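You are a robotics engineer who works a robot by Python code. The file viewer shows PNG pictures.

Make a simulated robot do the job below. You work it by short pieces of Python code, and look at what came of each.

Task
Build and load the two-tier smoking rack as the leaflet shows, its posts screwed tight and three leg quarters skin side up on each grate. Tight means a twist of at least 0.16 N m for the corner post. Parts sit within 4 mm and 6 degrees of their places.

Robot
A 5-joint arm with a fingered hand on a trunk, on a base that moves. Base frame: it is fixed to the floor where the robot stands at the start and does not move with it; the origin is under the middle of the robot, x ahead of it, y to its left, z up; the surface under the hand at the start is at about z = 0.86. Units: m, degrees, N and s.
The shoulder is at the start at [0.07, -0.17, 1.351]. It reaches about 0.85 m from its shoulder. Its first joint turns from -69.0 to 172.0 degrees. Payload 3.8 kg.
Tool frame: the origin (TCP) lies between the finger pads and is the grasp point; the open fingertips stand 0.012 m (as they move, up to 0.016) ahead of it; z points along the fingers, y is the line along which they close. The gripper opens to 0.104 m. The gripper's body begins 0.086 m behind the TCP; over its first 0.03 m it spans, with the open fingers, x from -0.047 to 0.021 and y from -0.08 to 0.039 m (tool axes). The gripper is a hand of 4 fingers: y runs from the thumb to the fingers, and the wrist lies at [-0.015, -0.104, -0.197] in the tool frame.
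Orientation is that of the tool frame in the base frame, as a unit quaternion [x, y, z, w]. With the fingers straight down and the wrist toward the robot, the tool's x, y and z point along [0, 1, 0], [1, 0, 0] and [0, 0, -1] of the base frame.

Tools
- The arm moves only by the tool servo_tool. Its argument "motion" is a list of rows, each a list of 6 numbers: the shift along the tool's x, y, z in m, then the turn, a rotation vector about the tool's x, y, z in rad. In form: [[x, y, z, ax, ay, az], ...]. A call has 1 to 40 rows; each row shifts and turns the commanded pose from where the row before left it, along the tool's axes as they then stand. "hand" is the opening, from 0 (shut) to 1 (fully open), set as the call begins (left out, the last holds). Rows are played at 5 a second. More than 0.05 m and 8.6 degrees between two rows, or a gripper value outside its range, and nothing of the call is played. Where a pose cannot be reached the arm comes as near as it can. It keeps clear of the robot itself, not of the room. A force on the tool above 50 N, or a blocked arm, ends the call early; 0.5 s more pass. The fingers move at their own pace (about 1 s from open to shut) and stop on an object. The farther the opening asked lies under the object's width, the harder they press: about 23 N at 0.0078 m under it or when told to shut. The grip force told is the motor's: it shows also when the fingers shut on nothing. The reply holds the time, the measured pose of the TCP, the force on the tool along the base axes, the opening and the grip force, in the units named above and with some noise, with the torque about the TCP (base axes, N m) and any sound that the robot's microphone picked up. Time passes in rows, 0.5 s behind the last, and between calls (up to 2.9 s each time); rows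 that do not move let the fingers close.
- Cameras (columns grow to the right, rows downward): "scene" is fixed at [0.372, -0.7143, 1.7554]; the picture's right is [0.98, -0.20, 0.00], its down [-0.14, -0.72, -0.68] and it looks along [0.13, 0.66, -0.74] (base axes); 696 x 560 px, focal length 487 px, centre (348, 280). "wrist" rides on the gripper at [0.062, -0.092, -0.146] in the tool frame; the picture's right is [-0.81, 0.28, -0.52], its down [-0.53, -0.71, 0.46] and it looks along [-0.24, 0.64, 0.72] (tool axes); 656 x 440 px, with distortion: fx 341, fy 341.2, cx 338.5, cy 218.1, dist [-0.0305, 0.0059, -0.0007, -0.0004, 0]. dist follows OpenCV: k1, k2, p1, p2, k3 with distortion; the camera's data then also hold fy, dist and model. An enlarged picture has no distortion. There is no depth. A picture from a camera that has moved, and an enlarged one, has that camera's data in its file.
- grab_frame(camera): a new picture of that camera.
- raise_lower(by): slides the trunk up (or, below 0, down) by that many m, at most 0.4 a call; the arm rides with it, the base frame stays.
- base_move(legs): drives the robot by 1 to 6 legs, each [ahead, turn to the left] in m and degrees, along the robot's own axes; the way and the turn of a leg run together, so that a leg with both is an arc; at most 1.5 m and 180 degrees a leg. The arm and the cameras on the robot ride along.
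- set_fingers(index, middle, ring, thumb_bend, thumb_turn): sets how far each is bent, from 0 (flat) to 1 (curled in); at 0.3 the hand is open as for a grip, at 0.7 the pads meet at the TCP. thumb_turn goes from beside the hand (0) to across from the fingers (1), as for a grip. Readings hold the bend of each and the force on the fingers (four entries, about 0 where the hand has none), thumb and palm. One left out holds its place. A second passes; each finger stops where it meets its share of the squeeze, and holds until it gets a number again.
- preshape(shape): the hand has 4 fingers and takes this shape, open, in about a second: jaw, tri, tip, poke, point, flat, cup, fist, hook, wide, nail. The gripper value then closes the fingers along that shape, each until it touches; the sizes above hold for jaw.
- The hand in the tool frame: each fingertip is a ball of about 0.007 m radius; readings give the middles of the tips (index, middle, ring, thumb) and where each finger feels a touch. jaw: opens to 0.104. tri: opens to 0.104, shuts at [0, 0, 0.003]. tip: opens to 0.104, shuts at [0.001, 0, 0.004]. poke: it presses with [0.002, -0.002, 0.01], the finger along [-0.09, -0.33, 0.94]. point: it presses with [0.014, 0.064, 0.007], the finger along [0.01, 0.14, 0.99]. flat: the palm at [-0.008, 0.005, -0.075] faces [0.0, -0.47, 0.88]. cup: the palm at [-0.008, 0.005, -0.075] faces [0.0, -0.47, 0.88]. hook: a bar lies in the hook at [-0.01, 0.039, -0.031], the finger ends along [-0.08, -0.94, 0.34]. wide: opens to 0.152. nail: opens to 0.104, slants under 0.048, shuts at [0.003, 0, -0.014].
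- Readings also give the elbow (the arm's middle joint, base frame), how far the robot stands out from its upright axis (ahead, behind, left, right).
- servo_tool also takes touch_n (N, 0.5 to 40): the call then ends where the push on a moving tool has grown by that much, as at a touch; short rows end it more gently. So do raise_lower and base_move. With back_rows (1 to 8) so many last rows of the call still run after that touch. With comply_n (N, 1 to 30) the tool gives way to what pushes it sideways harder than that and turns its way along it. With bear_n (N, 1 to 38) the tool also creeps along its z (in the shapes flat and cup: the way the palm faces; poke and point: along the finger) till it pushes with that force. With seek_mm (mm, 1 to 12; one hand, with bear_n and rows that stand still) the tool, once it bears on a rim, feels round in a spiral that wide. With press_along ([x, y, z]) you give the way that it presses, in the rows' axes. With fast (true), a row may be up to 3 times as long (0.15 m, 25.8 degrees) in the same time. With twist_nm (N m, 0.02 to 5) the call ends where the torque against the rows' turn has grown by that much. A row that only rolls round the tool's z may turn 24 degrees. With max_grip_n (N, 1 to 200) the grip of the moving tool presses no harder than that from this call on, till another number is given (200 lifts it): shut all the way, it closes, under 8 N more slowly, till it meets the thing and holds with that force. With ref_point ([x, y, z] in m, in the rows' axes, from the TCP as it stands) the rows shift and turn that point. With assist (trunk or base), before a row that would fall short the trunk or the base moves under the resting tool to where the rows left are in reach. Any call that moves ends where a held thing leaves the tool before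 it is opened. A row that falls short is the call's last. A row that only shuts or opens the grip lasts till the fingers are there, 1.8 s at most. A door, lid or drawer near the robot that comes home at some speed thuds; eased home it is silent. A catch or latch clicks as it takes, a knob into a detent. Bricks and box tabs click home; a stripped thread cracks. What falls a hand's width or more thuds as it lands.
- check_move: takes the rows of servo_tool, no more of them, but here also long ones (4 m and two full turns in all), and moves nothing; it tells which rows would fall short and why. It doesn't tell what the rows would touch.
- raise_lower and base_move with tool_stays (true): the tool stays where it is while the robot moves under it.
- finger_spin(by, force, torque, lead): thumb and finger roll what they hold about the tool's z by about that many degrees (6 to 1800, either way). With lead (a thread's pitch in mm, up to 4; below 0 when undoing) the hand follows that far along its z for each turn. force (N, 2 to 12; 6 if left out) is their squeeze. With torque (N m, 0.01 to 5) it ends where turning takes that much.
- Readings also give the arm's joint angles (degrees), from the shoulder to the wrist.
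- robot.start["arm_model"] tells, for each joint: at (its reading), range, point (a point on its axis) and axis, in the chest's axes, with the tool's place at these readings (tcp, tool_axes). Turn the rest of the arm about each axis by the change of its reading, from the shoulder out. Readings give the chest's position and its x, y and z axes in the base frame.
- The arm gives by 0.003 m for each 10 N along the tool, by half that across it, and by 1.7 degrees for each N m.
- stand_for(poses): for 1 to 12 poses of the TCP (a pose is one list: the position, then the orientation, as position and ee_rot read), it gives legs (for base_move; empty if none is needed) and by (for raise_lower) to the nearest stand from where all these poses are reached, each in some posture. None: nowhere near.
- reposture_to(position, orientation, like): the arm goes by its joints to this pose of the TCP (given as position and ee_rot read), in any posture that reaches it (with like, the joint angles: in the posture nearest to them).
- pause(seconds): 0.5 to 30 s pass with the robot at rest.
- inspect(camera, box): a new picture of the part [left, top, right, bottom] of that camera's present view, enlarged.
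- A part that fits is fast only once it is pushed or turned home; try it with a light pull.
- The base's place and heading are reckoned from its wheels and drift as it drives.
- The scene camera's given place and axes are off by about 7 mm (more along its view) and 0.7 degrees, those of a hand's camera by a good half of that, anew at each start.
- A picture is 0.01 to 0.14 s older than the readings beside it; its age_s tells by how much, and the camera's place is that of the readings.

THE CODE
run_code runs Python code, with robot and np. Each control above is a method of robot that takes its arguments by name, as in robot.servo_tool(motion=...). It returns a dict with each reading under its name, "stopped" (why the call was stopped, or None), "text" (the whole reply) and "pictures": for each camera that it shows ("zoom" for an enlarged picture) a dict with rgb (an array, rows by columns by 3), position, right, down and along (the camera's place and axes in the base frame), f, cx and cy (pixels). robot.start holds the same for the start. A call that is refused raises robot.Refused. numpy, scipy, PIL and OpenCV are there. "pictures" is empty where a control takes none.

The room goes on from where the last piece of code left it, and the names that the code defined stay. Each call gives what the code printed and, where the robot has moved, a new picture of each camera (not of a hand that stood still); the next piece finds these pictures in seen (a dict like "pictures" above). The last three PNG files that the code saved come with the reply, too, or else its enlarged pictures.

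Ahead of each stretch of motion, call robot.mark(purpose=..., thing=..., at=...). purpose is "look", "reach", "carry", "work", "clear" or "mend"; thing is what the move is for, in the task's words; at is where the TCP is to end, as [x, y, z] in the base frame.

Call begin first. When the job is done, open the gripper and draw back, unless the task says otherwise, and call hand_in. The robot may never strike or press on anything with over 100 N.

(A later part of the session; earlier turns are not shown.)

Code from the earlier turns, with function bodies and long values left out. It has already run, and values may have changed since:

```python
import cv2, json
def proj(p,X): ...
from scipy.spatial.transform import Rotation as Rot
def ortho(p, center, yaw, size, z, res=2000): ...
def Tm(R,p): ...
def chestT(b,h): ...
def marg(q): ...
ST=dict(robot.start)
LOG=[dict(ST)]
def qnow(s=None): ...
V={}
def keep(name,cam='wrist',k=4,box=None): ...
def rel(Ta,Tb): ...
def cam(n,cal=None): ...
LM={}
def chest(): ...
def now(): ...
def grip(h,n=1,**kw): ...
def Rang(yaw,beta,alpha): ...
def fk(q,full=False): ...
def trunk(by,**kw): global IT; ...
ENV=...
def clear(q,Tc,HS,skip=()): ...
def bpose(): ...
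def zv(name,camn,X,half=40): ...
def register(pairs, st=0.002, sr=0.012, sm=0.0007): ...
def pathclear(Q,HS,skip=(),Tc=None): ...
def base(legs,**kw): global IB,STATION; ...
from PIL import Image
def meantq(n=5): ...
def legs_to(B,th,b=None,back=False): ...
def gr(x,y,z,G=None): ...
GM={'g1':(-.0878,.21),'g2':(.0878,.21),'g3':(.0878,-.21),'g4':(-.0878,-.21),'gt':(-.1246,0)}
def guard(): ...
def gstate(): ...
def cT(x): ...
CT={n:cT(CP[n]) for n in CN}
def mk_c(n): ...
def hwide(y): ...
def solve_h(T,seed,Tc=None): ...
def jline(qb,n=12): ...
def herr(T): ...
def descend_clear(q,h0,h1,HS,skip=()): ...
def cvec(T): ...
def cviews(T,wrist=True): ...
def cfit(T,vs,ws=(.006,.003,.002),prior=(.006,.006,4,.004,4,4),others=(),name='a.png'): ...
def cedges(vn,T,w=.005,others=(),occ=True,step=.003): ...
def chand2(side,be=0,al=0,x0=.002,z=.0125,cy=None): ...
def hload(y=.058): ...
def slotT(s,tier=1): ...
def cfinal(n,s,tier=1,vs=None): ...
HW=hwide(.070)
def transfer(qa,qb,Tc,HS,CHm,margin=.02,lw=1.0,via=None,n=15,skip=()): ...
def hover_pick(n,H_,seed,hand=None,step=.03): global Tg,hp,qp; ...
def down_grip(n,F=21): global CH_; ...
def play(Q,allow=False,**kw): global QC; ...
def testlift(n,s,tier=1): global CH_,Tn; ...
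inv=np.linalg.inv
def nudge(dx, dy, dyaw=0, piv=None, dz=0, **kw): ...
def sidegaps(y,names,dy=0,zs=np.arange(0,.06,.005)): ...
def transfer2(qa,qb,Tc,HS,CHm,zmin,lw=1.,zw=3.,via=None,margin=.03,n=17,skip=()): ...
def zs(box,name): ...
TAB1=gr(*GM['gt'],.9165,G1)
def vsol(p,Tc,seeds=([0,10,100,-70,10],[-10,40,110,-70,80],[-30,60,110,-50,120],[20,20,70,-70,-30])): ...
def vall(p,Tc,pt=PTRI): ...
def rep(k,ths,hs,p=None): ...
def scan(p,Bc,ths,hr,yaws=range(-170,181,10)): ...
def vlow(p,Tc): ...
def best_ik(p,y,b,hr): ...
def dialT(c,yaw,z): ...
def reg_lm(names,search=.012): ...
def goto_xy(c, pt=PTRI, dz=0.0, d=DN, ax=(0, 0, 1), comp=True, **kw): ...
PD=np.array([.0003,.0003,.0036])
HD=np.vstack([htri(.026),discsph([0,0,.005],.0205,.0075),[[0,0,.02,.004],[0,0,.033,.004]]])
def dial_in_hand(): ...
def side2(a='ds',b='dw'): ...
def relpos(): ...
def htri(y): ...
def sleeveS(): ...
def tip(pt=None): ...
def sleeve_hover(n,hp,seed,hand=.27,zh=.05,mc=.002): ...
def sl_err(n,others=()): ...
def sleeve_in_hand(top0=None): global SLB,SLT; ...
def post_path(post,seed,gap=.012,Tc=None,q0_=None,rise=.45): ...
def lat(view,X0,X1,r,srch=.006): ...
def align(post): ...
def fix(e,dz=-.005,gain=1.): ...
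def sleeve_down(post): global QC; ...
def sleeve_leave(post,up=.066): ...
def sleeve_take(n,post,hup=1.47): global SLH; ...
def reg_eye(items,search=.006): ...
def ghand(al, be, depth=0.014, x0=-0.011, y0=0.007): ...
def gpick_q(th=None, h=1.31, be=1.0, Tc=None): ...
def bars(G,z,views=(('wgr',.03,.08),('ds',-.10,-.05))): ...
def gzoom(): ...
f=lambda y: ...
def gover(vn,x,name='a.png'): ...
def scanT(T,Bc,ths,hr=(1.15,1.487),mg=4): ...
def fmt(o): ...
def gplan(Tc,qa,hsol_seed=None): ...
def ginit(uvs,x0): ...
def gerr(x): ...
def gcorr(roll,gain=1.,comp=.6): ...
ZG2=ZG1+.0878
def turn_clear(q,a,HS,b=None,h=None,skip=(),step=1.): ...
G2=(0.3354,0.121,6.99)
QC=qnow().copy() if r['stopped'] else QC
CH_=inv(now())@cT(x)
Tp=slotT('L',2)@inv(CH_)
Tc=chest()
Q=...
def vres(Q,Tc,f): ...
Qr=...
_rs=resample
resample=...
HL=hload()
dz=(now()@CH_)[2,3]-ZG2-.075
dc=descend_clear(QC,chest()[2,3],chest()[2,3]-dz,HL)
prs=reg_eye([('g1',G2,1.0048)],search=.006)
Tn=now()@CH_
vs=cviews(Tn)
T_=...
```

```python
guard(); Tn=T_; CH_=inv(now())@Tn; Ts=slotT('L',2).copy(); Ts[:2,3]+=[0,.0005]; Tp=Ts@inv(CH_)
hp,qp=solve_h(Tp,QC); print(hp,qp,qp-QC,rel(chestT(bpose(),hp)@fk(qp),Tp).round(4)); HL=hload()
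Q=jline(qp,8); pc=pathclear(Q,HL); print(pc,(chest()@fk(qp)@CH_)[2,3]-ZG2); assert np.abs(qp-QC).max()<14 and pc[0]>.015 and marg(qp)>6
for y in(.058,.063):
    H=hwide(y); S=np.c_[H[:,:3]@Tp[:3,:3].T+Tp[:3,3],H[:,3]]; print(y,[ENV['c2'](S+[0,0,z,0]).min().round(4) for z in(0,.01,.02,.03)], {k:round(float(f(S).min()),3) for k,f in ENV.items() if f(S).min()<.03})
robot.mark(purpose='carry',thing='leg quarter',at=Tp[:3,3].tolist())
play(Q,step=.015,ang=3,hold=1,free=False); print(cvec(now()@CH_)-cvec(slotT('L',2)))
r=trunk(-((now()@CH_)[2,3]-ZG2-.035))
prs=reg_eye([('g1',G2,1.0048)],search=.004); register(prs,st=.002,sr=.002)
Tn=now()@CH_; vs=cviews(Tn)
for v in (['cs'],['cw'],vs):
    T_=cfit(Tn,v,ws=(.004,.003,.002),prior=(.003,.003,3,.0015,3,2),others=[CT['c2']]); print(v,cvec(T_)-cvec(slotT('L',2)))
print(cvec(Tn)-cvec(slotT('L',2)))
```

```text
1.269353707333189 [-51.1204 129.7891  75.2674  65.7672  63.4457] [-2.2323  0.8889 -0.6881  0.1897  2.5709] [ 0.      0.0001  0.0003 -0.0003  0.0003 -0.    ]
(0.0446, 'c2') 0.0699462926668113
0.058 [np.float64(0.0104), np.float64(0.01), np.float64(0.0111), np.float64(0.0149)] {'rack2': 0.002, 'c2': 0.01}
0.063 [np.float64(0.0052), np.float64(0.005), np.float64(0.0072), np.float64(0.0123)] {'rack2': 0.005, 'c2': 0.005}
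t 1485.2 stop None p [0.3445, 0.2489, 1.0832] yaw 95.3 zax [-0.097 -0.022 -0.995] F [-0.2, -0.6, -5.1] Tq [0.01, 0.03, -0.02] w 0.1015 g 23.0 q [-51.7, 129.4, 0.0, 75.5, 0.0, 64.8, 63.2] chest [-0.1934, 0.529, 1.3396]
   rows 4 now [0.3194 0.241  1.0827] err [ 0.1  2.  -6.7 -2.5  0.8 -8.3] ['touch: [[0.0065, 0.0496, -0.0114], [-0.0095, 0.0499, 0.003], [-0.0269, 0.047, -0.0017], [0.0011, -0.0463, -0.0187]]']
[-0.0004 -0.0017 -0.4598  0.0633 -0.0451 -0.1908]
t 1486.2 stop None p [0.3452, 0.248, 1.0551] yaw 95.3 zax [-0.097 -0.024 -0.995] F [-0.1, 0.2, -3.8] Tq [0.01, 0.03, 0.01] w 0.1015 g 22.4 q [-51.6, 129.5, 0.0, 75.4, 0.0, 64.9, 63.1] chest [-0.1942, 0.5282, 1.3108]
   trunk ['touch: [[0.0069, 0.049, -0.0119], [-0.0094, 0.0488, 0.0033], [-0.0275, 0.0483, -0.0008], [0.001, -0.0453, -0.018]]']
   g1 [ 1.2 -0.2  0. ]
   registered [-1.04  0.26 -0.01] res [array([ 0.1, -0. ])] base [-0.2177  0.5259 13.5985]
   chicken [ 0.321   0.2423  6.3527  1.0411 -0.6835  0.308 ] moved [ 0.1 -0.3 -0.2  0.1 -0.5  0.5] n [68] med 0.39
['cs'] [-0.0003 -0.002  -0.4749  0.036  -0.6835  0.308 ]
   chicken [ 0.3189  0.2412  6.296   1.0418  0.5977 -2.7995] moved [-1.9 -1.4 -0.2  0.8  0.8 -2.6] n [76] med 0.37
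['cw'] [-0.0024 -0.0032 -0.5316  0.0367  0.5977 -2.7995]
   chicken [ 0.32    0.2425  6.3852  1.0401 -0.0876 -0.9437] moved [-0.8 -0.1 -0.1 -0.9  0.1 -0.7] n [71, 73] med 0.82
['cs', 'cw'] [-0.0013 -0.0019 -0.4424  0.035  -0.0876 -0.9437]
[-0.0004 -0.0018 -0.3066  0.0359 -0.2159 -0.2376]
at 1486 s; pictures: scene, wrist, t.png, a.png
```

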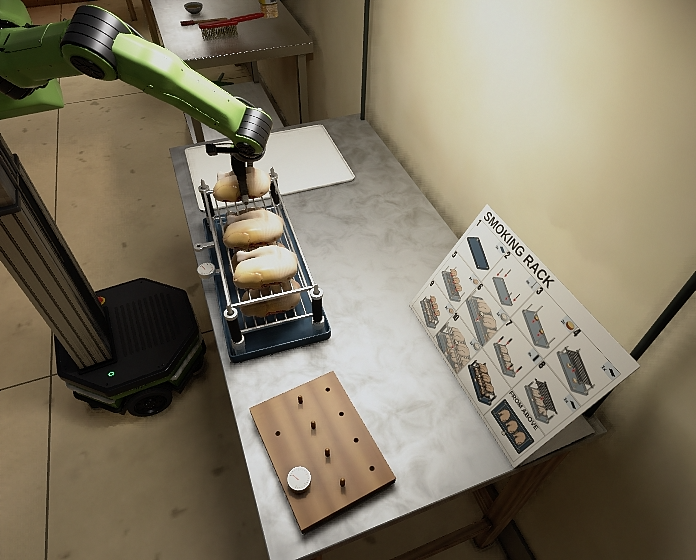

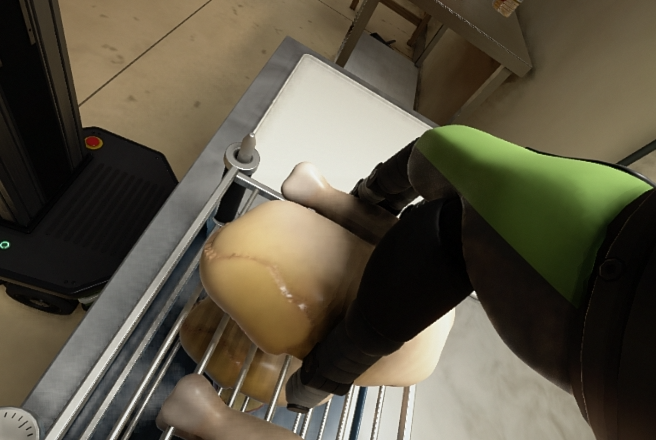

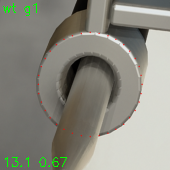

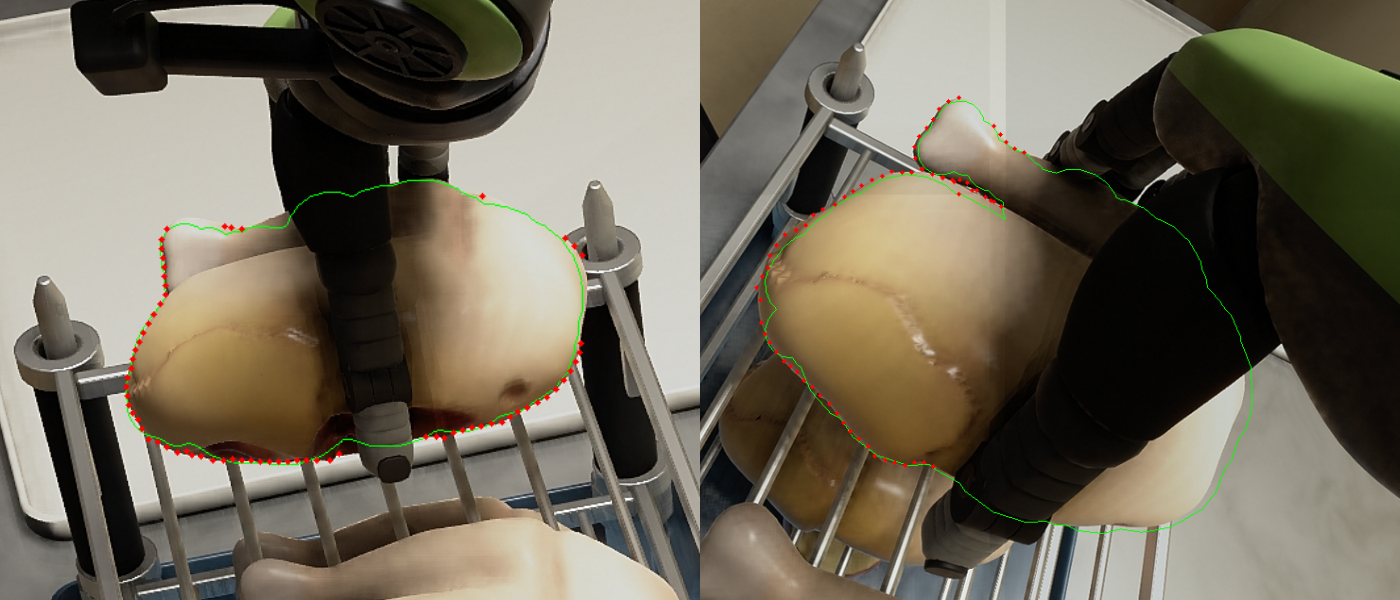

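```python
guard(); x=cvec(Tn); x[:2]+=[-.0005,-.0001]; CH_=inv(now())@cT(x)
r=nudge(.001,.0038); print(cvec(now()@CH_)-cvec(slotT('L',2)))
Tn=now()@CH_; T_=cfit(Tn,cviews(Tn,False),ws=(.004,.003,.002),prior=(.003,.003,3,.001,2,2),others=[CT['c2']]); d=cvec(T_)-cvec(slotT('L',2)); print(d)
assert abs(d[0])<.0025 and -.0005<d[1]<.004
r=trunk(-(d[3]+.004),touch_n=3.5); QC=qnow().copy() if r['stopped'] else QC; m_=meantq(1); print(m_, cvec(now()@CH_)-cvec(slotT('L',2))); gstate()
Tn=now()@CH_; vs=cviews(Tn)
for v in (['cs'],['cw'],vs):
    T_=cfit(Tn,v,ws=(.004,.003,.002),prior=(.003,.003,3,.001,2,2),others=[CT['c2']]); print(v,cvec(T_)-cvec(slotT('L',2)))
```

```text
t 1486.9 stop None p [0.3455, 0.2513, 1.0548] yaw 95.3 zax [-0.095 -0.028 -0.995] F [0.2, 0.6, -4.4] Tq [0.02, -0.01, 0.01] w 0.1015 g 23.3 q [-51.5, 129.8, 0.0, 76.1, 0.0, 64.2, 63.4] chest [-0.1939, 0.5281, 1.3108]
   rows 3 now [0.319  0.2441 1.0546] err [-1.   2.2 -7.1 -2.2  0.2 -5. ] ['touch: [[0.0067, 0.0494, -0.0119], [-0.0093, 0.049, 0.003], [-0.0274, 0.0474, -0.0007], [0.0006, -0.0462, -0.018]]']
[-0.0013  0.0012 -0.3126  0.0351 -0.1594 -0.4276]
   chicken [ 0.3208  0.2458  6.3848  1.0404 -0.4434  0.2481] moved [ 0.9  0.2 -0.1  0.1 -0.3  0.7] n [72] med 0.39
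[-0.0004  0.0014 -0.4428  0.0353 -0.4434  0.2481]
t 1489.7 stop the force on the tool changed by as much as was asked; the commanded pose is now the measured one p [0.3444, 0.2515, 1.0208] yaw 95.3 zax [-0.095 -0.024 -0.995] F [-0.1, -2.0, -3.7] Tq [0.04, 0.02, -0.01] w 0.1015 g 23.4 q [-51.4, 129.6, 0.0, 76.2, 0.0, 64.3, 63.4] chest [-0.1941, 0.5292, 1.276]
   trunk ['touch: [[0.0064, 0.0483, -0.012], [-0.0108, 0.0494, 0.0029], [-0.0269, 0.0481, -0.0012], [0.0002, -0.0452, -0.0185]]', 'stopped: the force on the tool changed by as much as was asked; the commanded pose is now the measured one']
1490.2 [-0.3  -0.5  -3.2   0.03  0.    0.01] [0. 0. 0. 0. 0. 0.] ['mean force: [0.0, 0.04, -3.19]', 'touch: [[0.0071, 0.0483, -0.0125], [-0.0115, 0.0488, 0.0034], [-0.0257, 0.0478, -0.0006], [0.0007, -0.0461, -0.0175]]']
[-0.3  -0.5  -3.2   0.03  0.    0.01] [-0.0016  0.0017 -0.3443  0.0005 -0.1815 -0.2977]
   ff [19.8, 8.5, 2.7, 0.1, 28.9, 0.1] bend [0.3, 0.35, 0.36, 0.31, 0.98] cont [[1.2, -11.4, -15.8], [0.5, -2.7, -0.7], [1.1, -4.0, -1.3], [2.0, 12.5, -19.7]] F [0.0, 0.04, -3.19] Tq [0.03, 0.0, 0.01] ang [94.9 -1.   5.6]
   chicken [ 0.3209  0.2469  6.455   1.0058 -0.9139  0.2596] moved [ 1.2  0.9 -0.   0.2 -0.7  0.6] n [60] med 0.45
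['cs'] [-0.0004  0.0026 -0.3726  0.0007 -0.9139  0.2596]
   chicken [ 0.3194  0.2446  6.8661  1.0059  0.1184 -3.1377] moved [-0.3 -1.4  0.4  0.3  0.3 -2.8] n [75] med 0.46
['cw'] [-0.0019  0.0003  0.0386  0.0008  0.1184 -3.1377]
   chicken [ 0.3201  0.2456  6.6936  1.0058 -0.3997 -1.4785] moved [ 0.4 -0.5  0.2  0.1 -0.2 -1.2] n [65, 73] med 0.7
['cs', 'cw'] [-0.0012  0.0012 -0.134   0.0007 -0.3997 -1.4785]
at 1490 s; pictures: scene, wrist, a.png
```

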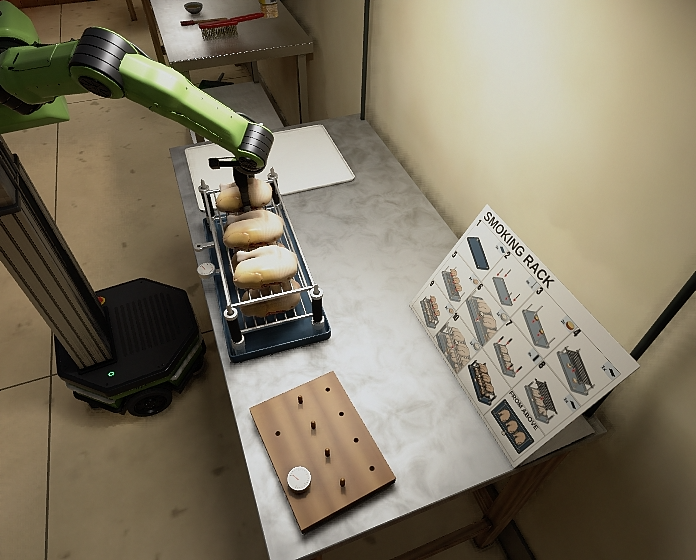

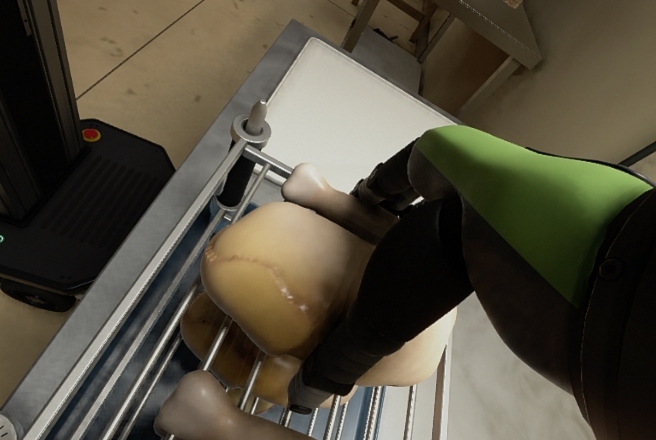

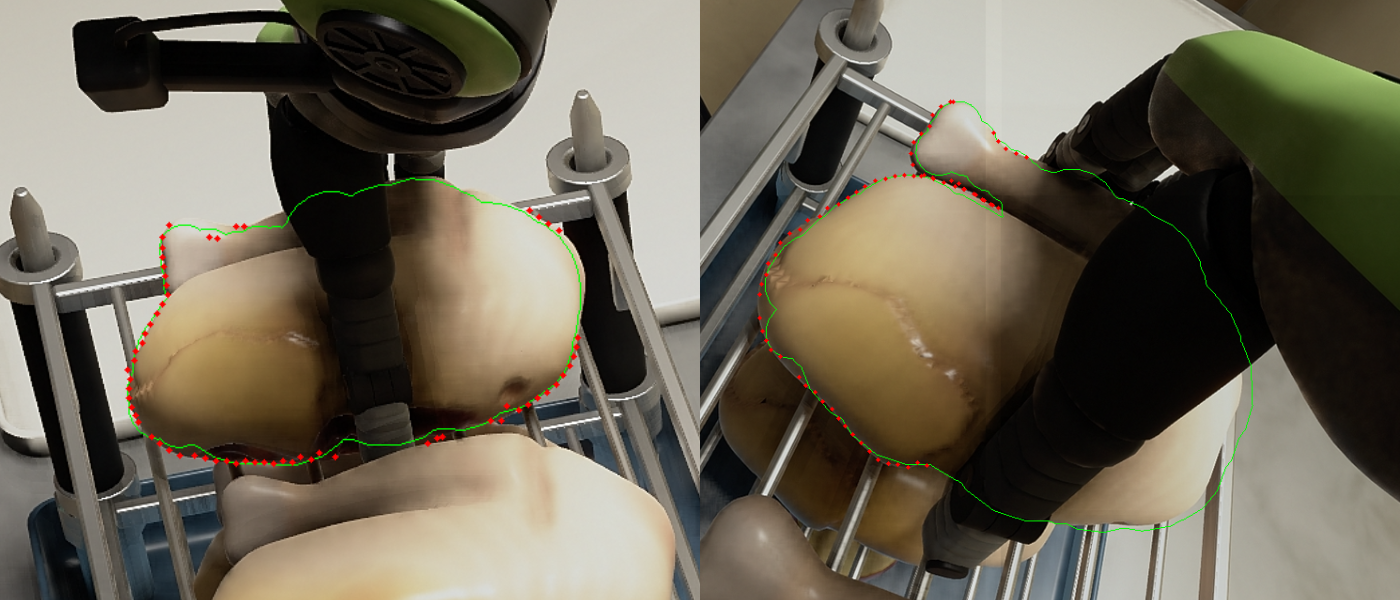

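```python
robot.mark(purpose='clear',thing='leg quarter',at=(now()[:3,3]+[0,0,.12]).tolist())
grip(.75,n=3); gstate(); print(ST['fingertips'])
x=cvec(T_); x[3]=ZG2; x[4:]=0; CT['c6']=cT(x); cfinal('c6','L',2,cviews(CT['c6'])); ENV['c6']=mk_c('c6'); sidegaps(abs(ST['fingertips'][3][1]),['c6','c2'])
```

```text
t 1491.7 stop None p [0.3446, 0.2516, 1.0207] yaw 95.3 zax [-0.095 -0.026 -0.995] F [-0.8, 0.6, 0.3] Tq [-0.01, 0.01, 0.02] w 0.1136 g 0.1 q [-51.5, 129.7, 0.0, 76.0, 0.0, 64.3, 63.4] chest [-0.1945, 0.5295, 1.2759]
    [0.0, 0.0, 0.1, 0.1, 0.0, 0.0] [[0.0062, 0.0629, -0.0001], [-0.0107, 0.0636, 0.0011], [-0.0284, 0.0638, -0.002], [-0.0003, -0.0627, -0.0006]] ['mean force: [0.11, 0.14, -1.02]']
   ff [0.0, 0.0, 0.1, 0.1, 0.0, 0.0] bend [0.28, 0.27, 0.27, 0.38, 0.97] cont None F [0.11, 0.14, -1.02] Tq [-0.01, 0.01, 0.02] ang [94.8 -1.   5.6]
[[0.0062, 0.0629, -0.0001], [-0.0107, 0.0636, 0.0011], [-0.0284, 0.0638, -0.002], [-0.0003, -0.0627, -0.0006]]
   chicken [ 0.3199  0.2456  6.4047  1.0052 -0.3852 -0.8954] moved [-0.2 -0.  -0.3  0.1 -0.4 -0.9] n [62, 71] med 0.7
   error mm [-1.4  1.2] deg -0.4
0.0627 thumb c6 [-5.7 -3.5 -1.5  0.6  2.7  5.   7.5  9.9 12.8 16.1 19.6 23.3]
0.0627 thumb c2 [ 6.   6.   6.2  6.9  8.5 10.7 13.5 16.8 20.4 24.3 28.3 32.6]
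0.0627 fing c6 [ 6.9  6.9  7.6  8.   9.2 11.  13.1 15.8 19.  22.5 26.2 30.2]
at 1492 s; pictures: scene, wrist, c.png
```

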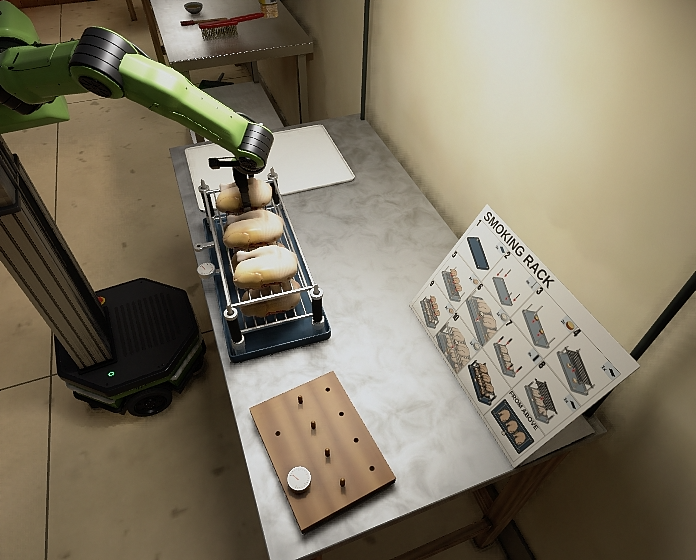

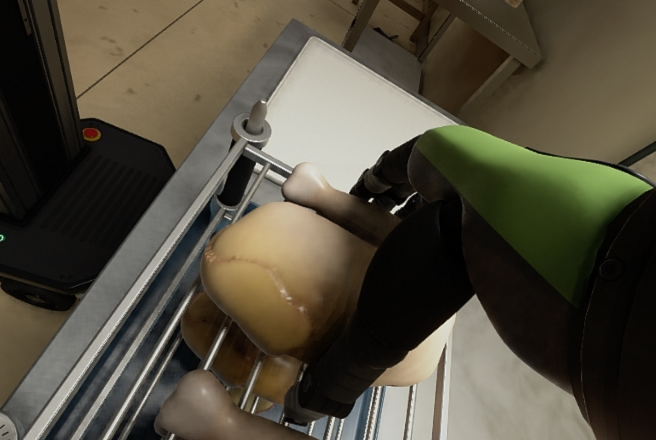

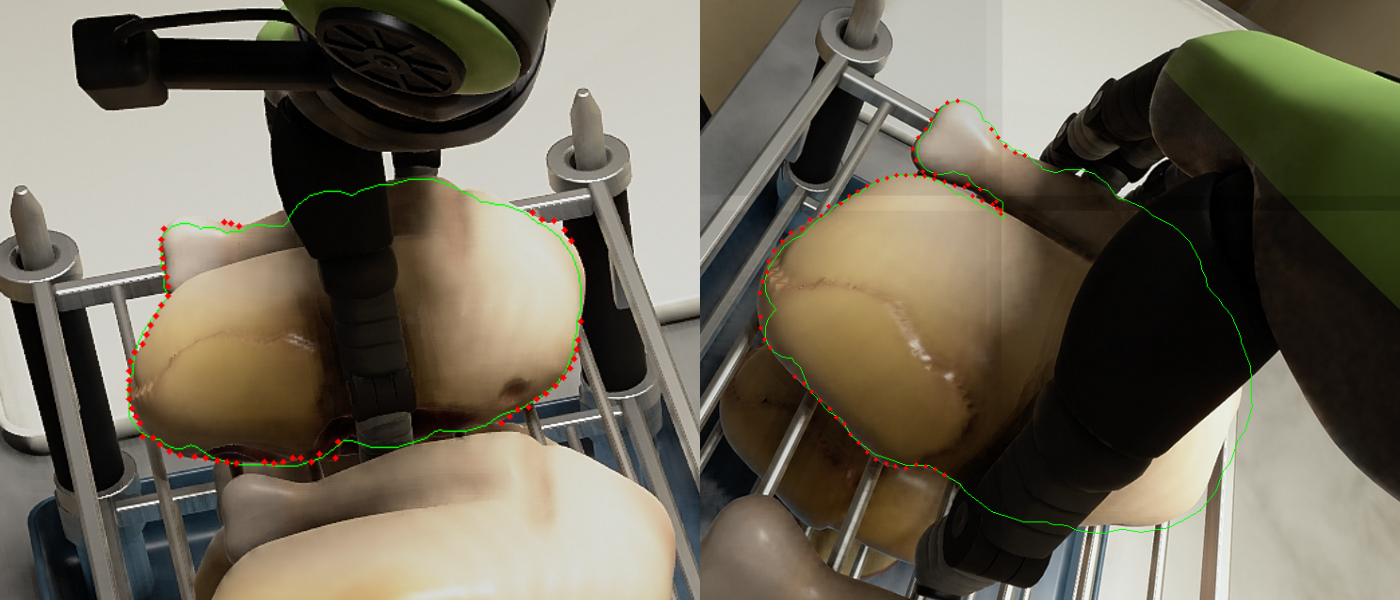

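```python
print(PD,TAB1,LM['d2'],HD.shape, gr(*GM['gt'],1.0048,G2))
```

```text
[0.0003 0.0003 0.0036] [0.2127 0.1063 0.9165] [ 0.3626 -0.4014  0.8961] (51, 4) [0.2117 0.1058 1.0048]
at 1492 s; pictures: none, as the robot has not moved
```

```python
TAB2=gr(*GM['gt'],1.0048,G2); ZD2=TAB2[2]+.013
def dialT(c,ztop,yaw):
    R=Rang(yaw,0,0); return Tm(R,np.r_[c[:2],ztop-.005]-R@PD)
for y in range(-120,150,10):
    T=dialT(TAB2,ZD2,y); o=[]
    for w in(.027,.035):
        H=htri(w); S=np.c_[H[:,:3]@T[:3,:3].T+T[:3,3],H[:,3]]; d={k:f(S).min() for k,f in ENV.items() if k!='rack2'}; k=min(d,key=d.get); o.append((round(float(d[k])*1e3),k))
    T=dialT(LM['d2'],.896,y+9.5); H=htri(.04); S=np.c_[H[:,:3]@T[:3,:3].T+T[:3,3],H[:,3]]; d={k:f(S).min() for k,f in ENV.items() if k not in('board','table')}; k=min(d,key=d.get)
    print(y,o,'pick',round(float(d[k])*1e3),k)
```

```text
-120 [(41, 'c2'), (40, 'c2')] pick 20 sheet
-110 [(47, 'c2'), (46, 'c2')] pick 20 sheet
-100 [(48, 'c2'), (51, 'c2')] pick 20 sheet
-90 [(43, 'c2'), (45, 'c2')] pick 20 sheet
-80 [(37, 'c2'), (39, 'c2')] pick 20 sheet
-70 [(31, 'c2'), (31, 'c2')] pick 20 sheet
-60 [(24, 'c2'), (24, 'c2')] pick 20 sheet
-50 [(18, 'c2'), (17, 'c2')] pick 17 peg4
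-40 [(11, 'c2'), (10, 'c2')] pick 12 peg4
-30 [(6, 'c2'), (5, 'c2')] pick 12 peg4
-20 [(4, 'c2'), (3, 'c2')] pick 12 peg4
-10 [(3, 'c2'), (3, 'c2')] pick 12 peg4
0 [(3, 'c2'), (3, 'c2')] pick 9 peg3
10 [(4, 'c2'), (3, 'c2')] pick 4 peg3
20 [(6, 'c2'), (5, 'c2')] pick 5 peg3
30 [(10, 'c2'), (10, 'c2')] pick 4 peg3
40 [(14, 'c2'), (14, 'c2')] pick 5 peg3
50 [(18, 'c2'), (18, 'c2')] pick 10 peg3
60 [(21, 'c2'), (21, 'c2')] pick 18 peg3
70 [(24, 'c2'), (24, 'c2')] pick 20 peg3
80 [(27, 'c2'), (27, 'c2')] pick 20 sheet
90 [(31, 'c2'), (31, 'c2')] pick 20 sheet
100 [(35, 'c2'), (35, 'c2')] pick 20 sheet
110 [(38, 'c2'), (38, 'c2')] pick 20 sheet
120 [(35, 'c2'), (33, 'c2')] pick 20 sheet
130 [(29, 'c2'), (27, 'c2')] pick 20 sheet
140 [(25, 'c2'), (21, 'c2')] pick 20 sheet
at 1492 s; pictures: none, as the robot has not moved
```

```python
import time
E0=np.array([.29,-.49]); E1=np.array([.07,.78]); en=np.array([-(E1-E0)[1],(E1-E0)[0]]); en/=np.linalg.norm(en)
def edge(b): return float((np.array(b[:2])-E0)@en)
t0=time.time(); res=[]
def bestT(T,B,hr):
    d=T[:2,3]-B; a=np.degrees(np.arctan2(d[1],d[0])); o=scanT(T,B,np.arange(a-10,a+75,4),hr=hr,mg=10)
    return max(o,key=lambda x:x[3]) if o else None
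for bx in(-.12,-.2,-.28):
    for by in(.35,.25,.15,.05,-.05,-.15):
        B=np.array([bx,by])
        if edge(B)<.22: continue
        for y in(-65,-52,55,70,90):
            p=bestT(dialT(LM['d2'],.896,y+9.5),B,(1.05,1.44))
            if p is None: continue
            t=bestT(dialT(TAB2,ZD2,y),B,(1.05,1.44))
            if t is None: continue
            res.append((min(p[3],t[3]),bx,by,y,p,t))
    print(time.time()-t0)
res.sort(key=lambda x:-x[0])
for r_ in res[:25]: print(round(r_[0]),r_[1:4],fmt([r_[4]]),'|',fmt([r_[5]]))
```

```text
1.2634763717651367
2.6316423416137695
3.721513032913208
17 (-0.28, -0.15, 70) 25:h1.14[-48, 120, 65, 59, 76]m18 | 61:h1.34[-49, 128, 121, -25, 121]m17
15 (-0.2, -0.15, 90) 18:h1.16[-51, 126, 77, 61, 58]m15 | 70:h1.39[-51, 109, 128, -25, 93]m15
15 (-0.28, -0.05, 70) 25:h1.09[-51, 115, 42, 81, 71]m15 | 52:h1.35[-47, 122, 126, -23, 108]m18
14 (-0.2, -0.15, 55) 14:h1.17[-44, 123, 92, 32, 84]m22 | 46:h1.35[9, -6, 128, -101, -10]m14
14 (-0.28, -0.05, 55) 21:h1.12[-48, 116, 54, 63, 82]m18 | 52:h1.35[-51, 129, 130, -37, 126]m14
13 (-0.28, -0.15, 90) 29:h1.13[-53, 120, 53, 78, 60]m13 | 61:h1.33[-45, 123, 116, -5, 101]m21
13 (-0.2, -0.05, 90) 14:h1.11[-53, 127, 58, 80, 54]m13 | 59:h1.39[-52, 105, 131, -22, 80]m13
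13 (-0.2, -0.15, 70) 14:h1.13[-43, 127, 86, 48, 76]m20 | 78:h1.43[-53, 91, 130, -45, 97]m13
12 (-0.2, -0.05, 70) 10:h1.08[-44, 127, 68, 67, 72]m20 | 67:h1.44[-53, 81, 132, -40, 78]m12
10 (-0.28, -0.15, 55) 21:h1.13[-44, 123, 74, 46, 89]m22 | 33:h1.30[28, -13, 111, -104, -19]m10
at 1492 s; pictures: none, as the robot has not moved
```

```python
res=[]; resP={}; resT={}
for bx in(-.15,-.2,-.25,-.3,-.35):
    for by in(.3,.2,.1,.0,-.1,-.2):
        B=np.array([bx,by])
        if edge(B)<.22: continue
        for y in(-80,-60,-45,45,60,75,90,105):
            p=bestT(dialT(LM['d2'],.896,y+9.5),B,(1.0,1.44)); t=bestT(dialT(TAB2,ZD2,y),B,(1.0,1.44))
            if p: resP[bx,by,y]=p
            if t: resT[bx,by,y]=t
            if p and t: res.append((min(p[3],t[3]),bx,by,y,p,t))
res.sort(key=lambda x:-x[0])
for r_ in res[:22]: print(round(r_[0]),r_[1:4],fmt([r_[4]]),'|',fmt([r_[5]]))
print('tab'); 
for k,v in sorted(resT.items(),key=lambda kv:-kv[1][3])[:14]: print(k,fmt([v]))
print('pick'); 
for k,v in sorted(resP.items(),key=lambda kv:-kv[1][3])[:14]: print(k,fmt([v]))
```

```text
20 (-0.3, -0.2, 90) 29:h1.04[-46, 126, 53, 82, 69]m20 | 65:h1.31[-44, 127, 109, 0, 108]m20
19 (-0.25, -0.2, 90) 24:h1.11[-47, 127, 71, 66, 65]m19 | 67:h1.33[-46, 124, 118, -11, 107]m20
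18 (-0.25, -0.1, 90) 20:h1.04[-48, 128, 51, 88, 62]m18 | 58:h1.35[-47, 119, 123, -12, 95]m19
18 (-0.25, -0.1, 45) 16:h1.16[-46, 121, 79, 37, 91]m20 | 38:h1.40[7, -5, 119, -89, -8]m18
17 (-0.3, -0.2, 75) 29:h1.13[-48, 120, 64, 61, 76]m18 | 65:h1.33[-48, 130, 113, -15, 122]m17
17 (-0.2, -0.2, 90) 18:h1.13[-45, 130, 84, 57, 64]m17 | 71:h1.35[-47, 122, 126, -23, 107]m18
17 (-0.15, -0.2, 60) 13:h1.18[-43, 126, 106, 22, 82]m21 | 58:h1.40[1, -1, 127, -91, -2]m17
16 (-0.25, -0.2, 75) 24:h1.16[-47, 122, 78, 50, 74]m19 | 67:h1.35[-50, 128, 122, -26, 123]m16
16 (-0.35, -0.2, 75) 38:h1.11[-50, 113, 45, 74, 76]m16 | 67:h1.34[-50, 124, 102, -6, 117]m16
16 (-0.25, -0.1, 75) 20:h1.12[-48, 122, 62, 68, 70]m18 | 58:h1.35[-48, 122, 128, -27, 109]m16
15 (-0.35, -0.1, 60) 35:h1.01[-49, 114, 23, 89, 87]m17 | 54:h1.34[-50, 132, 113, -18, 127]m15
15 (-0.2, -0.2, 45) 14:h1.16[-42, 127, 103, 16, 97]m20 | 63:h1.36[6, 12, 129, -100, 20]m15
15 (-0.3, -0.1, 60) 22:h1.05[-44, 124, 54, 69, 87]m22 | 56:h1.35[-51, 130, 123, -29, 127]m15
15 (-0.25, -0.2, 105) 24:h1.07[-48, 132, 63, 81, 56]m15 | 67:h1.32[-44, 123, 113, 3, 95]m22
14 (-0.3, -0.1, 75) 30:h1.11[-52, 115, 44, 79, 70]m14 | 56:h1.34[-47, 124, 119, -15, 110]m19
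14 (-0.2, -0.1, 90) 14:h1.10[-48, 130, 68, 73, 58]m17 | 65:h1.39[-51, 106, 130, -24, 86]m14
14 (-0.2, -0.2, 60) 18:h1.19[-46, 122, 96, 28, 82]m20 | 47:h1.43[8, -9, 112, -84, -15]m14
14 (-0.15, -0.2, 105) 17:h1.18[-52, 133, 89, 55, 49]m14 | 78:h1.39[-51, 108, 127, -21, 86]m15
14 (-0.2, -0.2, 75) 18:h1.16[-45, 126, 90, 43, 73]m21 | 71:h1.35[-51, 128, 130, -37, 125]m14
13 (-0.3, -0.1, 45) 18:h1.06[-42, 126, 65, 52, 99]m21 | 32:h1.32[24, -8, 114, -102, -12]m13
13 (-0.15, -0.2, 90) 17:h1.19[-50, 128, 94, 45, 59]m16 | 82:h1.41[-53, 98, 130, -36, 92]m13
13 (-0.25, 0.0, 60) 17:h1.05[-47, 120, 45, 79, 79]m19 | 59:h1.44[-53, 87, 128, -37, 86]m13
tab
(-0.3, -0.1, 105) 56:h1.31[-43, 124, 109, 15, 87]m23
(-0.35, 0.1, 75) 35:h1.31[-44, 124, 110, 8, 93]m22
(-0.35, 0.2, 60) 24:h1.32[-44, 124, 110, 5, 97]m22
(-0.3, 0.3, 60) 13:h1.32[-44, 124, 110, 11, 88]m22
(-0.25, -0.2, 105) 67:h1.32[-44, 123, 113, 3, 95]m22
(-0.35, -0.2, 105) 67:h1.29[-44, 123, 92, 25, 94]m22
(-0.35, 0.0, 75) 45:h1.32[-44, 125, 112, 0, 101]m22
(-0.35, 0.0, 90) 45:h1.30[-42, 125, 106, 15, 91]m22
(-0.3, 0.0, 105) 46:h1.32[-45, 124, 111, 18, 78]m21
(-0.3, -0.1, 90) 56:h1.33[-45, 123, 114, 0, 97]m21
(-0.35, 0.2, 75) 24:h1.29[-42, 126, 105, 20, 87]m21
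(-0.3, 0.3, 45) 13:h1.33[-45, 123, 116, -4, 98]m21
(-0.3, 0.2, 75) 24:h1.33[-45, 122, 114, 10, 82]m21
(-0.3, 0.2, 90) 24:h1.31[-44, 126, 109, 24, 74]m21
pick
(-0.25, 0.0, -60) 13:h1.42[17, 33, 61, -60, 58]m55
(-0.2, 0.0, -60) 10:h1.43[9, 32, 72, -62, 61]m53
(-0.3, -0.1, -45) 18:h1.42[20, 29, 61, -56, 49]m52
(-0.25, -0.1, -45) 16:h1.42[10, 29, 74, -61, 52]m52
(-0.35, -0.2, -45) 30:h1.40[19, 33, 62, -63, 59]m52
(-0.15, 0.0, -60) 8:h1.43[1, 32, 83, -65, 63]m50
(-0.25, 0.1, -60) -1:h1.33[37, 27, 52, -61, 38]m50
(-0.35, -0.1, -60) 27:h1.39[24, 37, 51, -64, 66]m49
(-0.3, -0.1, -60) 26:h1.42[14, 36, 63, -66, 70]m49
(-0.15, -0.1, -45) 16:h1.43[-9, 33, 95, -65, 62]m49
(-0.2, -0.1, -45) 14:h1.41[2, 29, 87, -66, 54]m49
(-0.2, 0.1, -60) -4:h1.39[28, 26, 56, -57, 40]m49
(-0.35, -0.2, -60) 38:h1.43[16, 38, 54, -66, 79]m49
(-0.3, 0.0, -60) 15:h1.39[27, 33, 51, -59, 55]m49
at 1492 s; pictures: none, as the robot has not moved
```

```python
P=np.array([s['robot x, y, heading'] for s in LOG if 'robot x, y, heading' in s]); u=[P[0]]
for p in P:
    if np.hypot(*(p[:2]-u[-1][:2]))>.04: u.append(p)
print(np.array(u).round(2).tolist()); print(ST['stands out'])
keep('sc','scene',1) if False else None
p=zv('fl','scene',np.array([-.2,0,0]),280) if False else None
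pic=robot.grab_frame(camera='scene')['pictures']['scene']
def floorpt(u,v): d=np.array(pic['along'])+np.array(pic['right'])*(u-pic['cx'])/pic['f']+np.array(pic['down'])*(v-pic['cy'])/pic['f']; o=np.array(pic['position']); return (o-d*o[2]/d[2]).round(2)
print([floorpt(*uv).tolist() for uv in((0,560),(130,560),(260,560),(0,400),(0,200))])
print([k for k in V.keys()] if isinstance(V,dict) else type(V))
```

```text
[[-0.0, 0.0, -0.1], [-0.14, 0.0, -0.0], [0.01, 0.29, 26.4], [-0.13, 0.23, 26.5], [-0.2, 0.53, 31.6], [-0.21, 0.32, -14.2], [-0.12, 0.23, -3.1], [-0.19, 0.53, 80.8]]
[0.526, 0.272, 0.309, 0.569]
[[-0.64, -0.11, 0.0], [-0.24, -0.19, 0.0], [0.17, -0.27, 0.0], [-0.8, 0.5, 0.0], [-1.16, 1.87, 0.0]]
['w0', 's0', 'w1', 's1', 'w2', 's2', 'w3', 'w4', 's3', 'w5', 'w6', 's4', 's5', 'w7', 's6', 'w8', 's7', 'w9', 's8', 'w10', 'wt', 'sh', 'wh', 'w11', 'w12', 's9', 'w13', 'w14', 's10', 'w15', 's11', 'wa', 'sa', 'wg0', 'wg1', 'wg2', 'wg3', 'wt2', 'wt3', 'w16', 'w17', 'w18', 'sg1', 'sg2', 'sg3', 'sg', 'sNow', 'wNow', 'gd', 'gds', 'gv_sg2', 'gv_sg3', 'gv_sg4', 'gv_sgt', 'gv_wg2', 'gv_wgt', 'w19', 'gv_sg1', 'pc', 'wc', 'cs', 'cw', 'tmp', 'ds', 's_all', 'dw', 'wq', 'wgr', 's1x']
at 1492 s; pictures: none, as the robot has not moved
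```

```python
cov=[]
G_=np.array([[x,y,0.03] for x in np.linspace(-.7,.2,10) for y in np.linspace(-1,-.3,8)])
for k in V:
    try:
        p=cam(k); uv=proj(p,G_); fr=((G_-p['position'])@np.array(p['along']))>0.1; h,w=p['rgb'].shape[:2]
        cov.append((int((fr&(uv[:,0]>0)&(uv[:,0]<w)&(uv[:,1]>0)&(uv[:,1]<h)).sum()),k,np.round(p['position'],2).tolist()))
    except Exception as e: pass
cov.sort(reverse=True); print(cov[:10])
ims=[]
for n,k,_ in cov[:6]:
    im=np.clip((np.clip(ortho(cam(k),(-.2,-.5),0,(1.4,1.2),.03,res=330),0,255)/255.)**.6*255,0,255).astype(np.uint8).copy()
    cv2.circle(im,(int(231-(-.1+.5)*330),int(198-(-.25+.2)*330)),int(.33*330),(255,0,0),1); cv2.putText(im,k,(5,20),0,.7,(0,255,0),2); ims.append(im)
Image.fromarray(np.vstack([np.hstack(ims[:3]),np.hstack(ims[3:6])])).save('a.png')
```

```text
[(79, 'tmp', [0.4, 0.24, 1.21]), (74, 'wq', [0.23, 0.22, 1.08]), (1, 's_all', [0.37, -0.72, 1.76]), (1, 'sNow', [0.37, -0.72, 1.76]), (1, 's1x', [0.37, -0.72, 1.76]), (0, 'wt3', [0.11, 0.28, 1.16]), (0, 'wt2', [0.19, 0.19, 1.06]), (0, 'wt', [0.28, 0.14, 1.21]), (0, 'wh', [0.12, 0.26, 1.19]), (0, 'wgr', [0.21, 0.15, 1.22])]
at 1492 s; pictures: a.png
```

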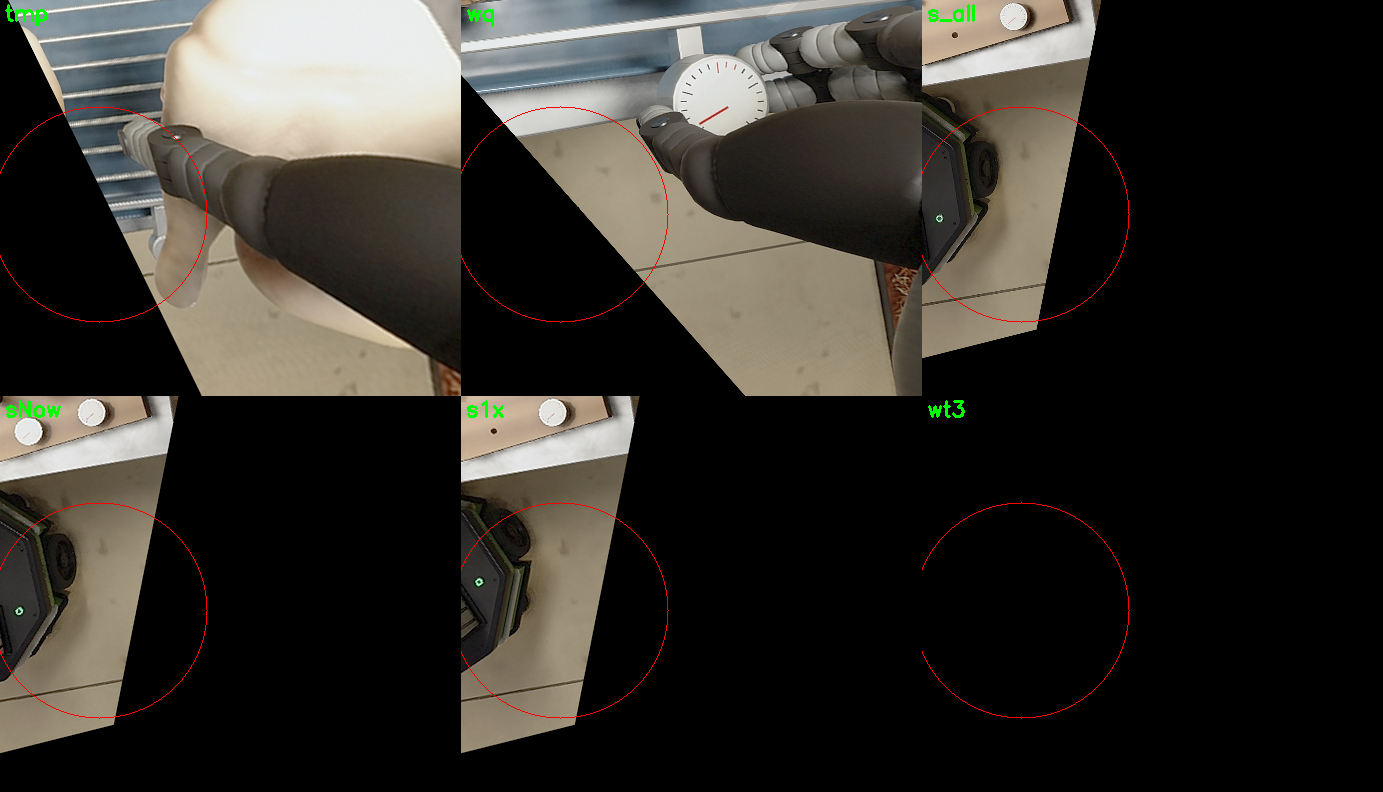

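```python
def wfloor(s,u,v,z=.04):
    R=Rot.from_quat(s['ee_rot']).as_matrix(); o=np.array(s['position'])+R@[.062,-.092,-.146]
    xn=cv2.undistortPoints(np.array([[[u,v]]],float),np.array([[341,0,338.5],[0,341.2,218.1],[0,0,1.]]),np.array([-.0305,.0059,-.0007,-.0004,0]))[0,0]
    d=R@(np.array([-.24,.64,.72])+xn[0]*np.array([-.81,.28,-.52])+xn[1]*np.array([-.53,-.71,.46])); return (o+d*(z-o[2])/d[2]).round(2)
for t,uv in((1404.8,(572,412)),(1412.4,(563,413)),(1432.7,(570,400))):
    s=min(LOG,key=lambda s:abs(s['clock']-t)); print(t,wfloor(s,*uv),[wfloor(s,*p).tolist()[:2] for p in((440,430),(480,350),(550,439),(555,370))])
```

```text
1404.8 [-1.64 -1.07  0.04] [[-0.65, -0.49], [-0.85, -0.99], [-1.4, -0.81], [-1.51, -1.26]]
1412.4 [-1.67 -1.09  0.04] [[-0.72, -0.53], [-0.93, -1.06], [-1.51, -0.87], [-1.63, -1.35]]
1432.7 [-1.61 -1.    0.04] [[-0.65, -0.37], [-0.85, -0.88], [-1.38, -0.68], [-1.5, -1.13]]
at 1492 s; pictures: none, as the robot has not moved
```

```python
S4=(-0.255,-0.105); YP=85.; YT=YP-9.5
print(fmt(scanT(dialT(LM['d2'],.896,YP),S4,np.arange(14,32,2),hr=(.95,1.487))))
print(fmt(scanT(dialT(TAB2,ZD2,YT),S4,np.arange(50,72,2),hr=(1.1,1.487))))
legs=legs_to(S4,21,back=True); print(legs)
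def drive_clear2(q,legs,HS,h,b=None):
    b=np.array(bpose() if b is None else b,float); out=[]
    for L,a in legs:
        n=int(max(abs(L)/.015,abs(a)/1.5))+1
        for s in range(n):
            b[2]+=a*1.019/n/2; b[:2]+=L/n*np.array([np.cos(np.radians(b[2])),np.sin(np.radians(b[2]))]); b[2]+=a*1.019/n/2; out.append(clear(q,chestT(b,h),HS))
    return min(out),b.round(3)
for h in(1.37,1.39): print(h,drive_clear2(QC,legs,HW,h), (chestT((*S4,21),h)@fk(QC))[:3,3])
```

```text
18:h1.05[-43, 127, 59, 75, 74]m20 20:h1.10[-48, 123, 61, 69, 71]m18 22:h1.14[-50, 119, 61, 67, 68]m16 24:h1.16[-52, 116, 61, 65, 66]m14 26:h1.19[-54, 113, 60, 64, 64]m12 28:h1.20[-55, 110, 59, 63, 63]m11 30:h1.22[-56, 107, 58, 63, 61]m10
50:h1.25[-35, 143, 129, -14, 124]m4 52:h1.28[-40, 138, 129, -18, 120]m9 54:h1.31[-43, 133, 129, -21, 116]m14 56:h1.33[-46, 128, 128, -23, 113]m16 58:h1.35[-48, 123, 127, -25, 109]m17 60:h1.36[-49, 118, 126, -26, 106]m17 62:h1.38[-50, 113, 125, -27, 102]m16 64:h1.39[-51, 108, 124, -27, 99]m15 66:h1.41[-52, 103, 123, -27, 96]m14 68:h1.42[-53, 98, 122, -27, 92]m13 70:h1.44[-53, 93, 120, -27, 89]m13
[[0, 71.64833513485054], [-0.6320788339140123, 0], [0, -64.38407390160931]]
1.37 ((0.0535, 'c3'), array([-0.255, -0.105, 21.   ])) [ 0.3126 -0.3153  1.1143]
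1.39 ((0.0733, 'c3'), array([-0.255, -0.105, 21.   ])) [ 0.3126 -0.3153  1.1343]
at 1492 s; pictures: none, as the robot has not moved
```

```python
guard()
robot.mark(purpose='clear',thing='leg quarter',at=(now()[:3,3]+[0,0,.11]).tolist())
r=trunk(.11); QC=qnow().copy() if r['stopped'] else QC; gstate(); assert chest()[2,3]>1.375
cfinal('c6','L',2)
Tg=dialT(LM['d2'],.896,YP); robot.mark(purpose='reach',thing='dial thermometer',at=Tg[:3,3].tolist())
r=base(legs_to(S4,21,back=True)); print(r['stopped'])
```

```text
t 1493.5 stop None p [0.3451, 0.2515, 1.13] yaw 95.3 zax [-0.095 -0.024 -0.995] F [0.1, 0.8, -0.3] Tq [0.02, -0.04, 0.01] w 0.1136 g 0.1 q [-51.3, 129.7, 0.0, 76.0, 0.0, 64.5, 63.5] chest [-0.1946, 0.5285, 1.3843]
   trunk []
   ff [0.0, 0.0, 0.0, 0.1, 0.0, 0.0] bend [0.28, 0.27, 0.27, 0.38, 0.97] cont None F [0.11, 0.14, -1.02] Tq [0.02, -0.04, 0.01] ang [94.8 -0.9  5.6]
   chicken [ 0.3206  0.2469  6.3724  1.0052 -0.4687  0.6539] moved [ 0.7  1.3 -0.   0.  -0.1  1.5] n [90] med 0.5
   error mm [-0.7  2.5] deg -0.5
t 1503.1 stop None p [0.3182, -0.2934, 1.1315] yaw 103.2 zax [-0.092 -0.037 -0.995] F [0.3, -0.8, 0.2] Tq [0.01, -0.01, 0.0] w 0.1136 g 0.0 q [-51.2, 129.7, 0.0, 76.0, 0.0, 64.6, 63.6] chest [-0.2533, -0.0919, 1.3836]
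   base [-0.2817 -0.0944 21.4699] []
None
at 1503 s; pictures: scene, wrist, c.png
```

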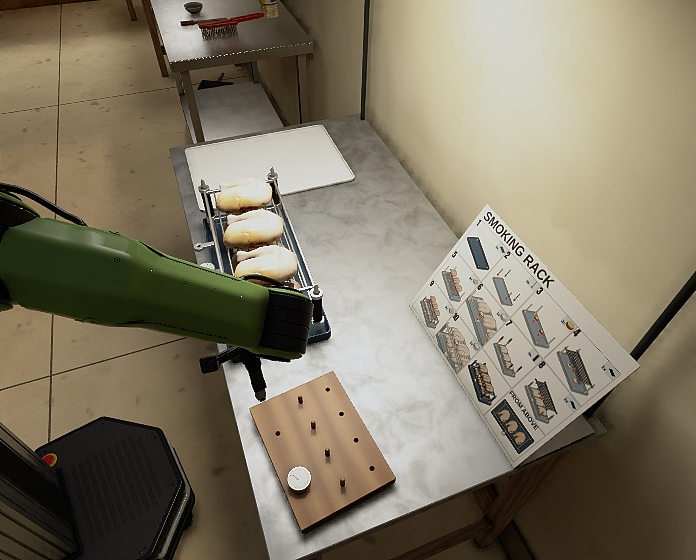

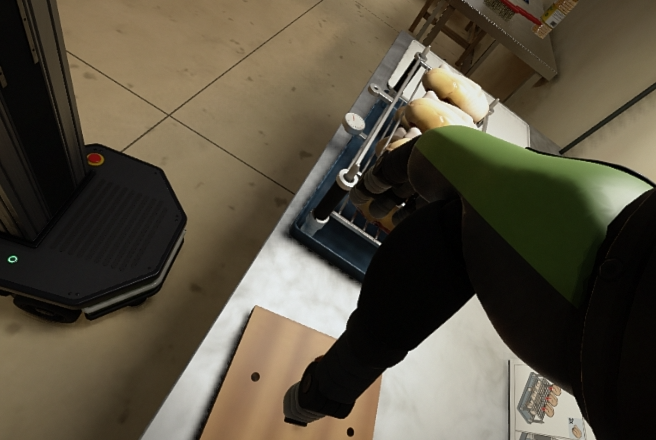

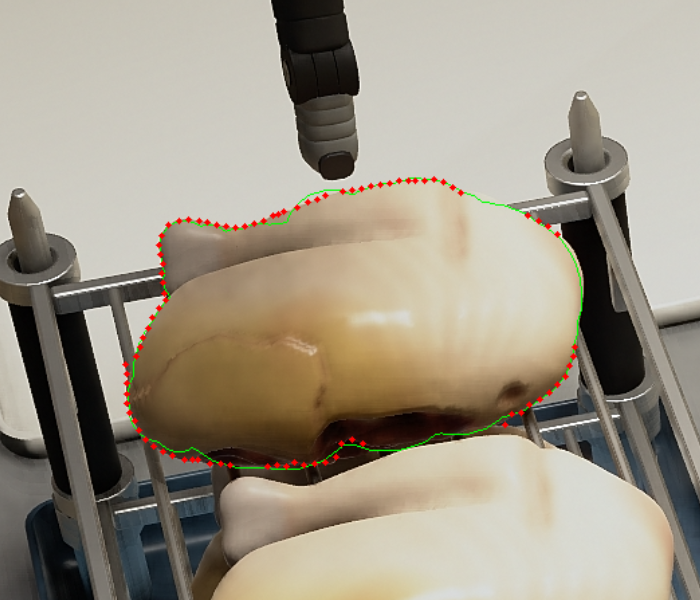

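```python
prs=reg_eye([('g4',G2,1.0048),('gt',G2,1.0048)],search=.025)
```

```text
g4 [-20.8  -0.1   0. ]
   gt [-18.3  -1.4   0. ]
at 1503 s; pictures: t.png
```

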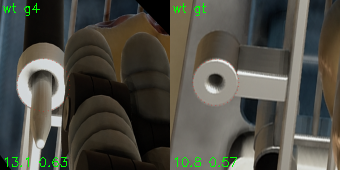

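```python
register(prs,st=.02,sr=.015)
prs=reg_eye([('g4',G2,1.0048),('gt',G2,1.0048)],search=.005); register(prs,st=.003,sr=.005)
B=bpose()
for y in(78,82,85,88):
    print(y,fmt(scanT(dialT(LM['d2'],.896,y),B[:2],[B[2]],hr=(.95,1.487))),'|',fmt(scanT(dialT(TAB2,ZD2,y-9.5),B[:2],np.arange(54,66,3),hr=(1.1,1.487))))
# needle of the spare dial and of the seated one
ims=[]
for X in (LM['d2'],np.r_[TAB1[:2],TAB1[2]+.013]):
    zv('ds','scene',X,20); ims.append(np.clip(ortho(cam('ds'),X[:2],0,(.06,.06),X[2],res=7000),0,255).astype(np.uint8))
Image.fromarray(np.hstack(ims)).save('a.png')
```

```text
registered [20.38 -3.6   0.49] res [array([-0.4,  0.9]), array([ 0.4, -0.9])] base [-0.2614 -0.098  21.9602]
   g4 [-0.6  0.8  0. ]
   gt [ 0.3 -0.9  0. ]
   registered [ 0.19 -0.29  0.04] res [array([-0.4,  0.9]), array([ 0.4, -0.9])] base [-0.2612 -0.0983 21.9981]
78 22:h1.14[-50, 118, 62, 62, 73]m16 | 54:h1.32[-46, 133, 129, -27, 122]m14 57:h1.35[-49, 125, 128, -30, 116]m16 60:h1.37[-51, 118, 127, -32, 111]m15 63:h1.39[-52, 110, 126, -32, 106]m14
82 22:h1.13[-50, 119, 60, 67, 70]m16 | 54:h1.32[-45, 131, 128, -24, 117]m16 57:h1.34[-48, 124, 127, -26, 112]m17 60:h1.37[-50, 116, 126, -28, 107]m16 63:h1.39[-51, 109, 125, -29, 101]m15
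85 22:h1.12[-50, 120, 58, 70, 69]m16 | 54:h1.31[-44, 130, 127, -21, 114]m17 57:h1.34[-47, 123, 126, -23, 108]m18 60:h1.37[-50, 116, 125, -25, 103]m16 63:h1.39[-51, 108, 124, -26, 98]m15
88 22:h1.11[-50, 121, 56, 74, 67]m16 | 54:h1.31[-43, 129, 127, -18, 111]m17 57:h1.34[-47, 122, 125, -20, 105]m19 60:h1.37[-49, 115, 124, -22, 100]m17 63:h1.39[-51, 108, 122, -23, 96]m15
at 1503 s; pictures: t.png, a.png
```

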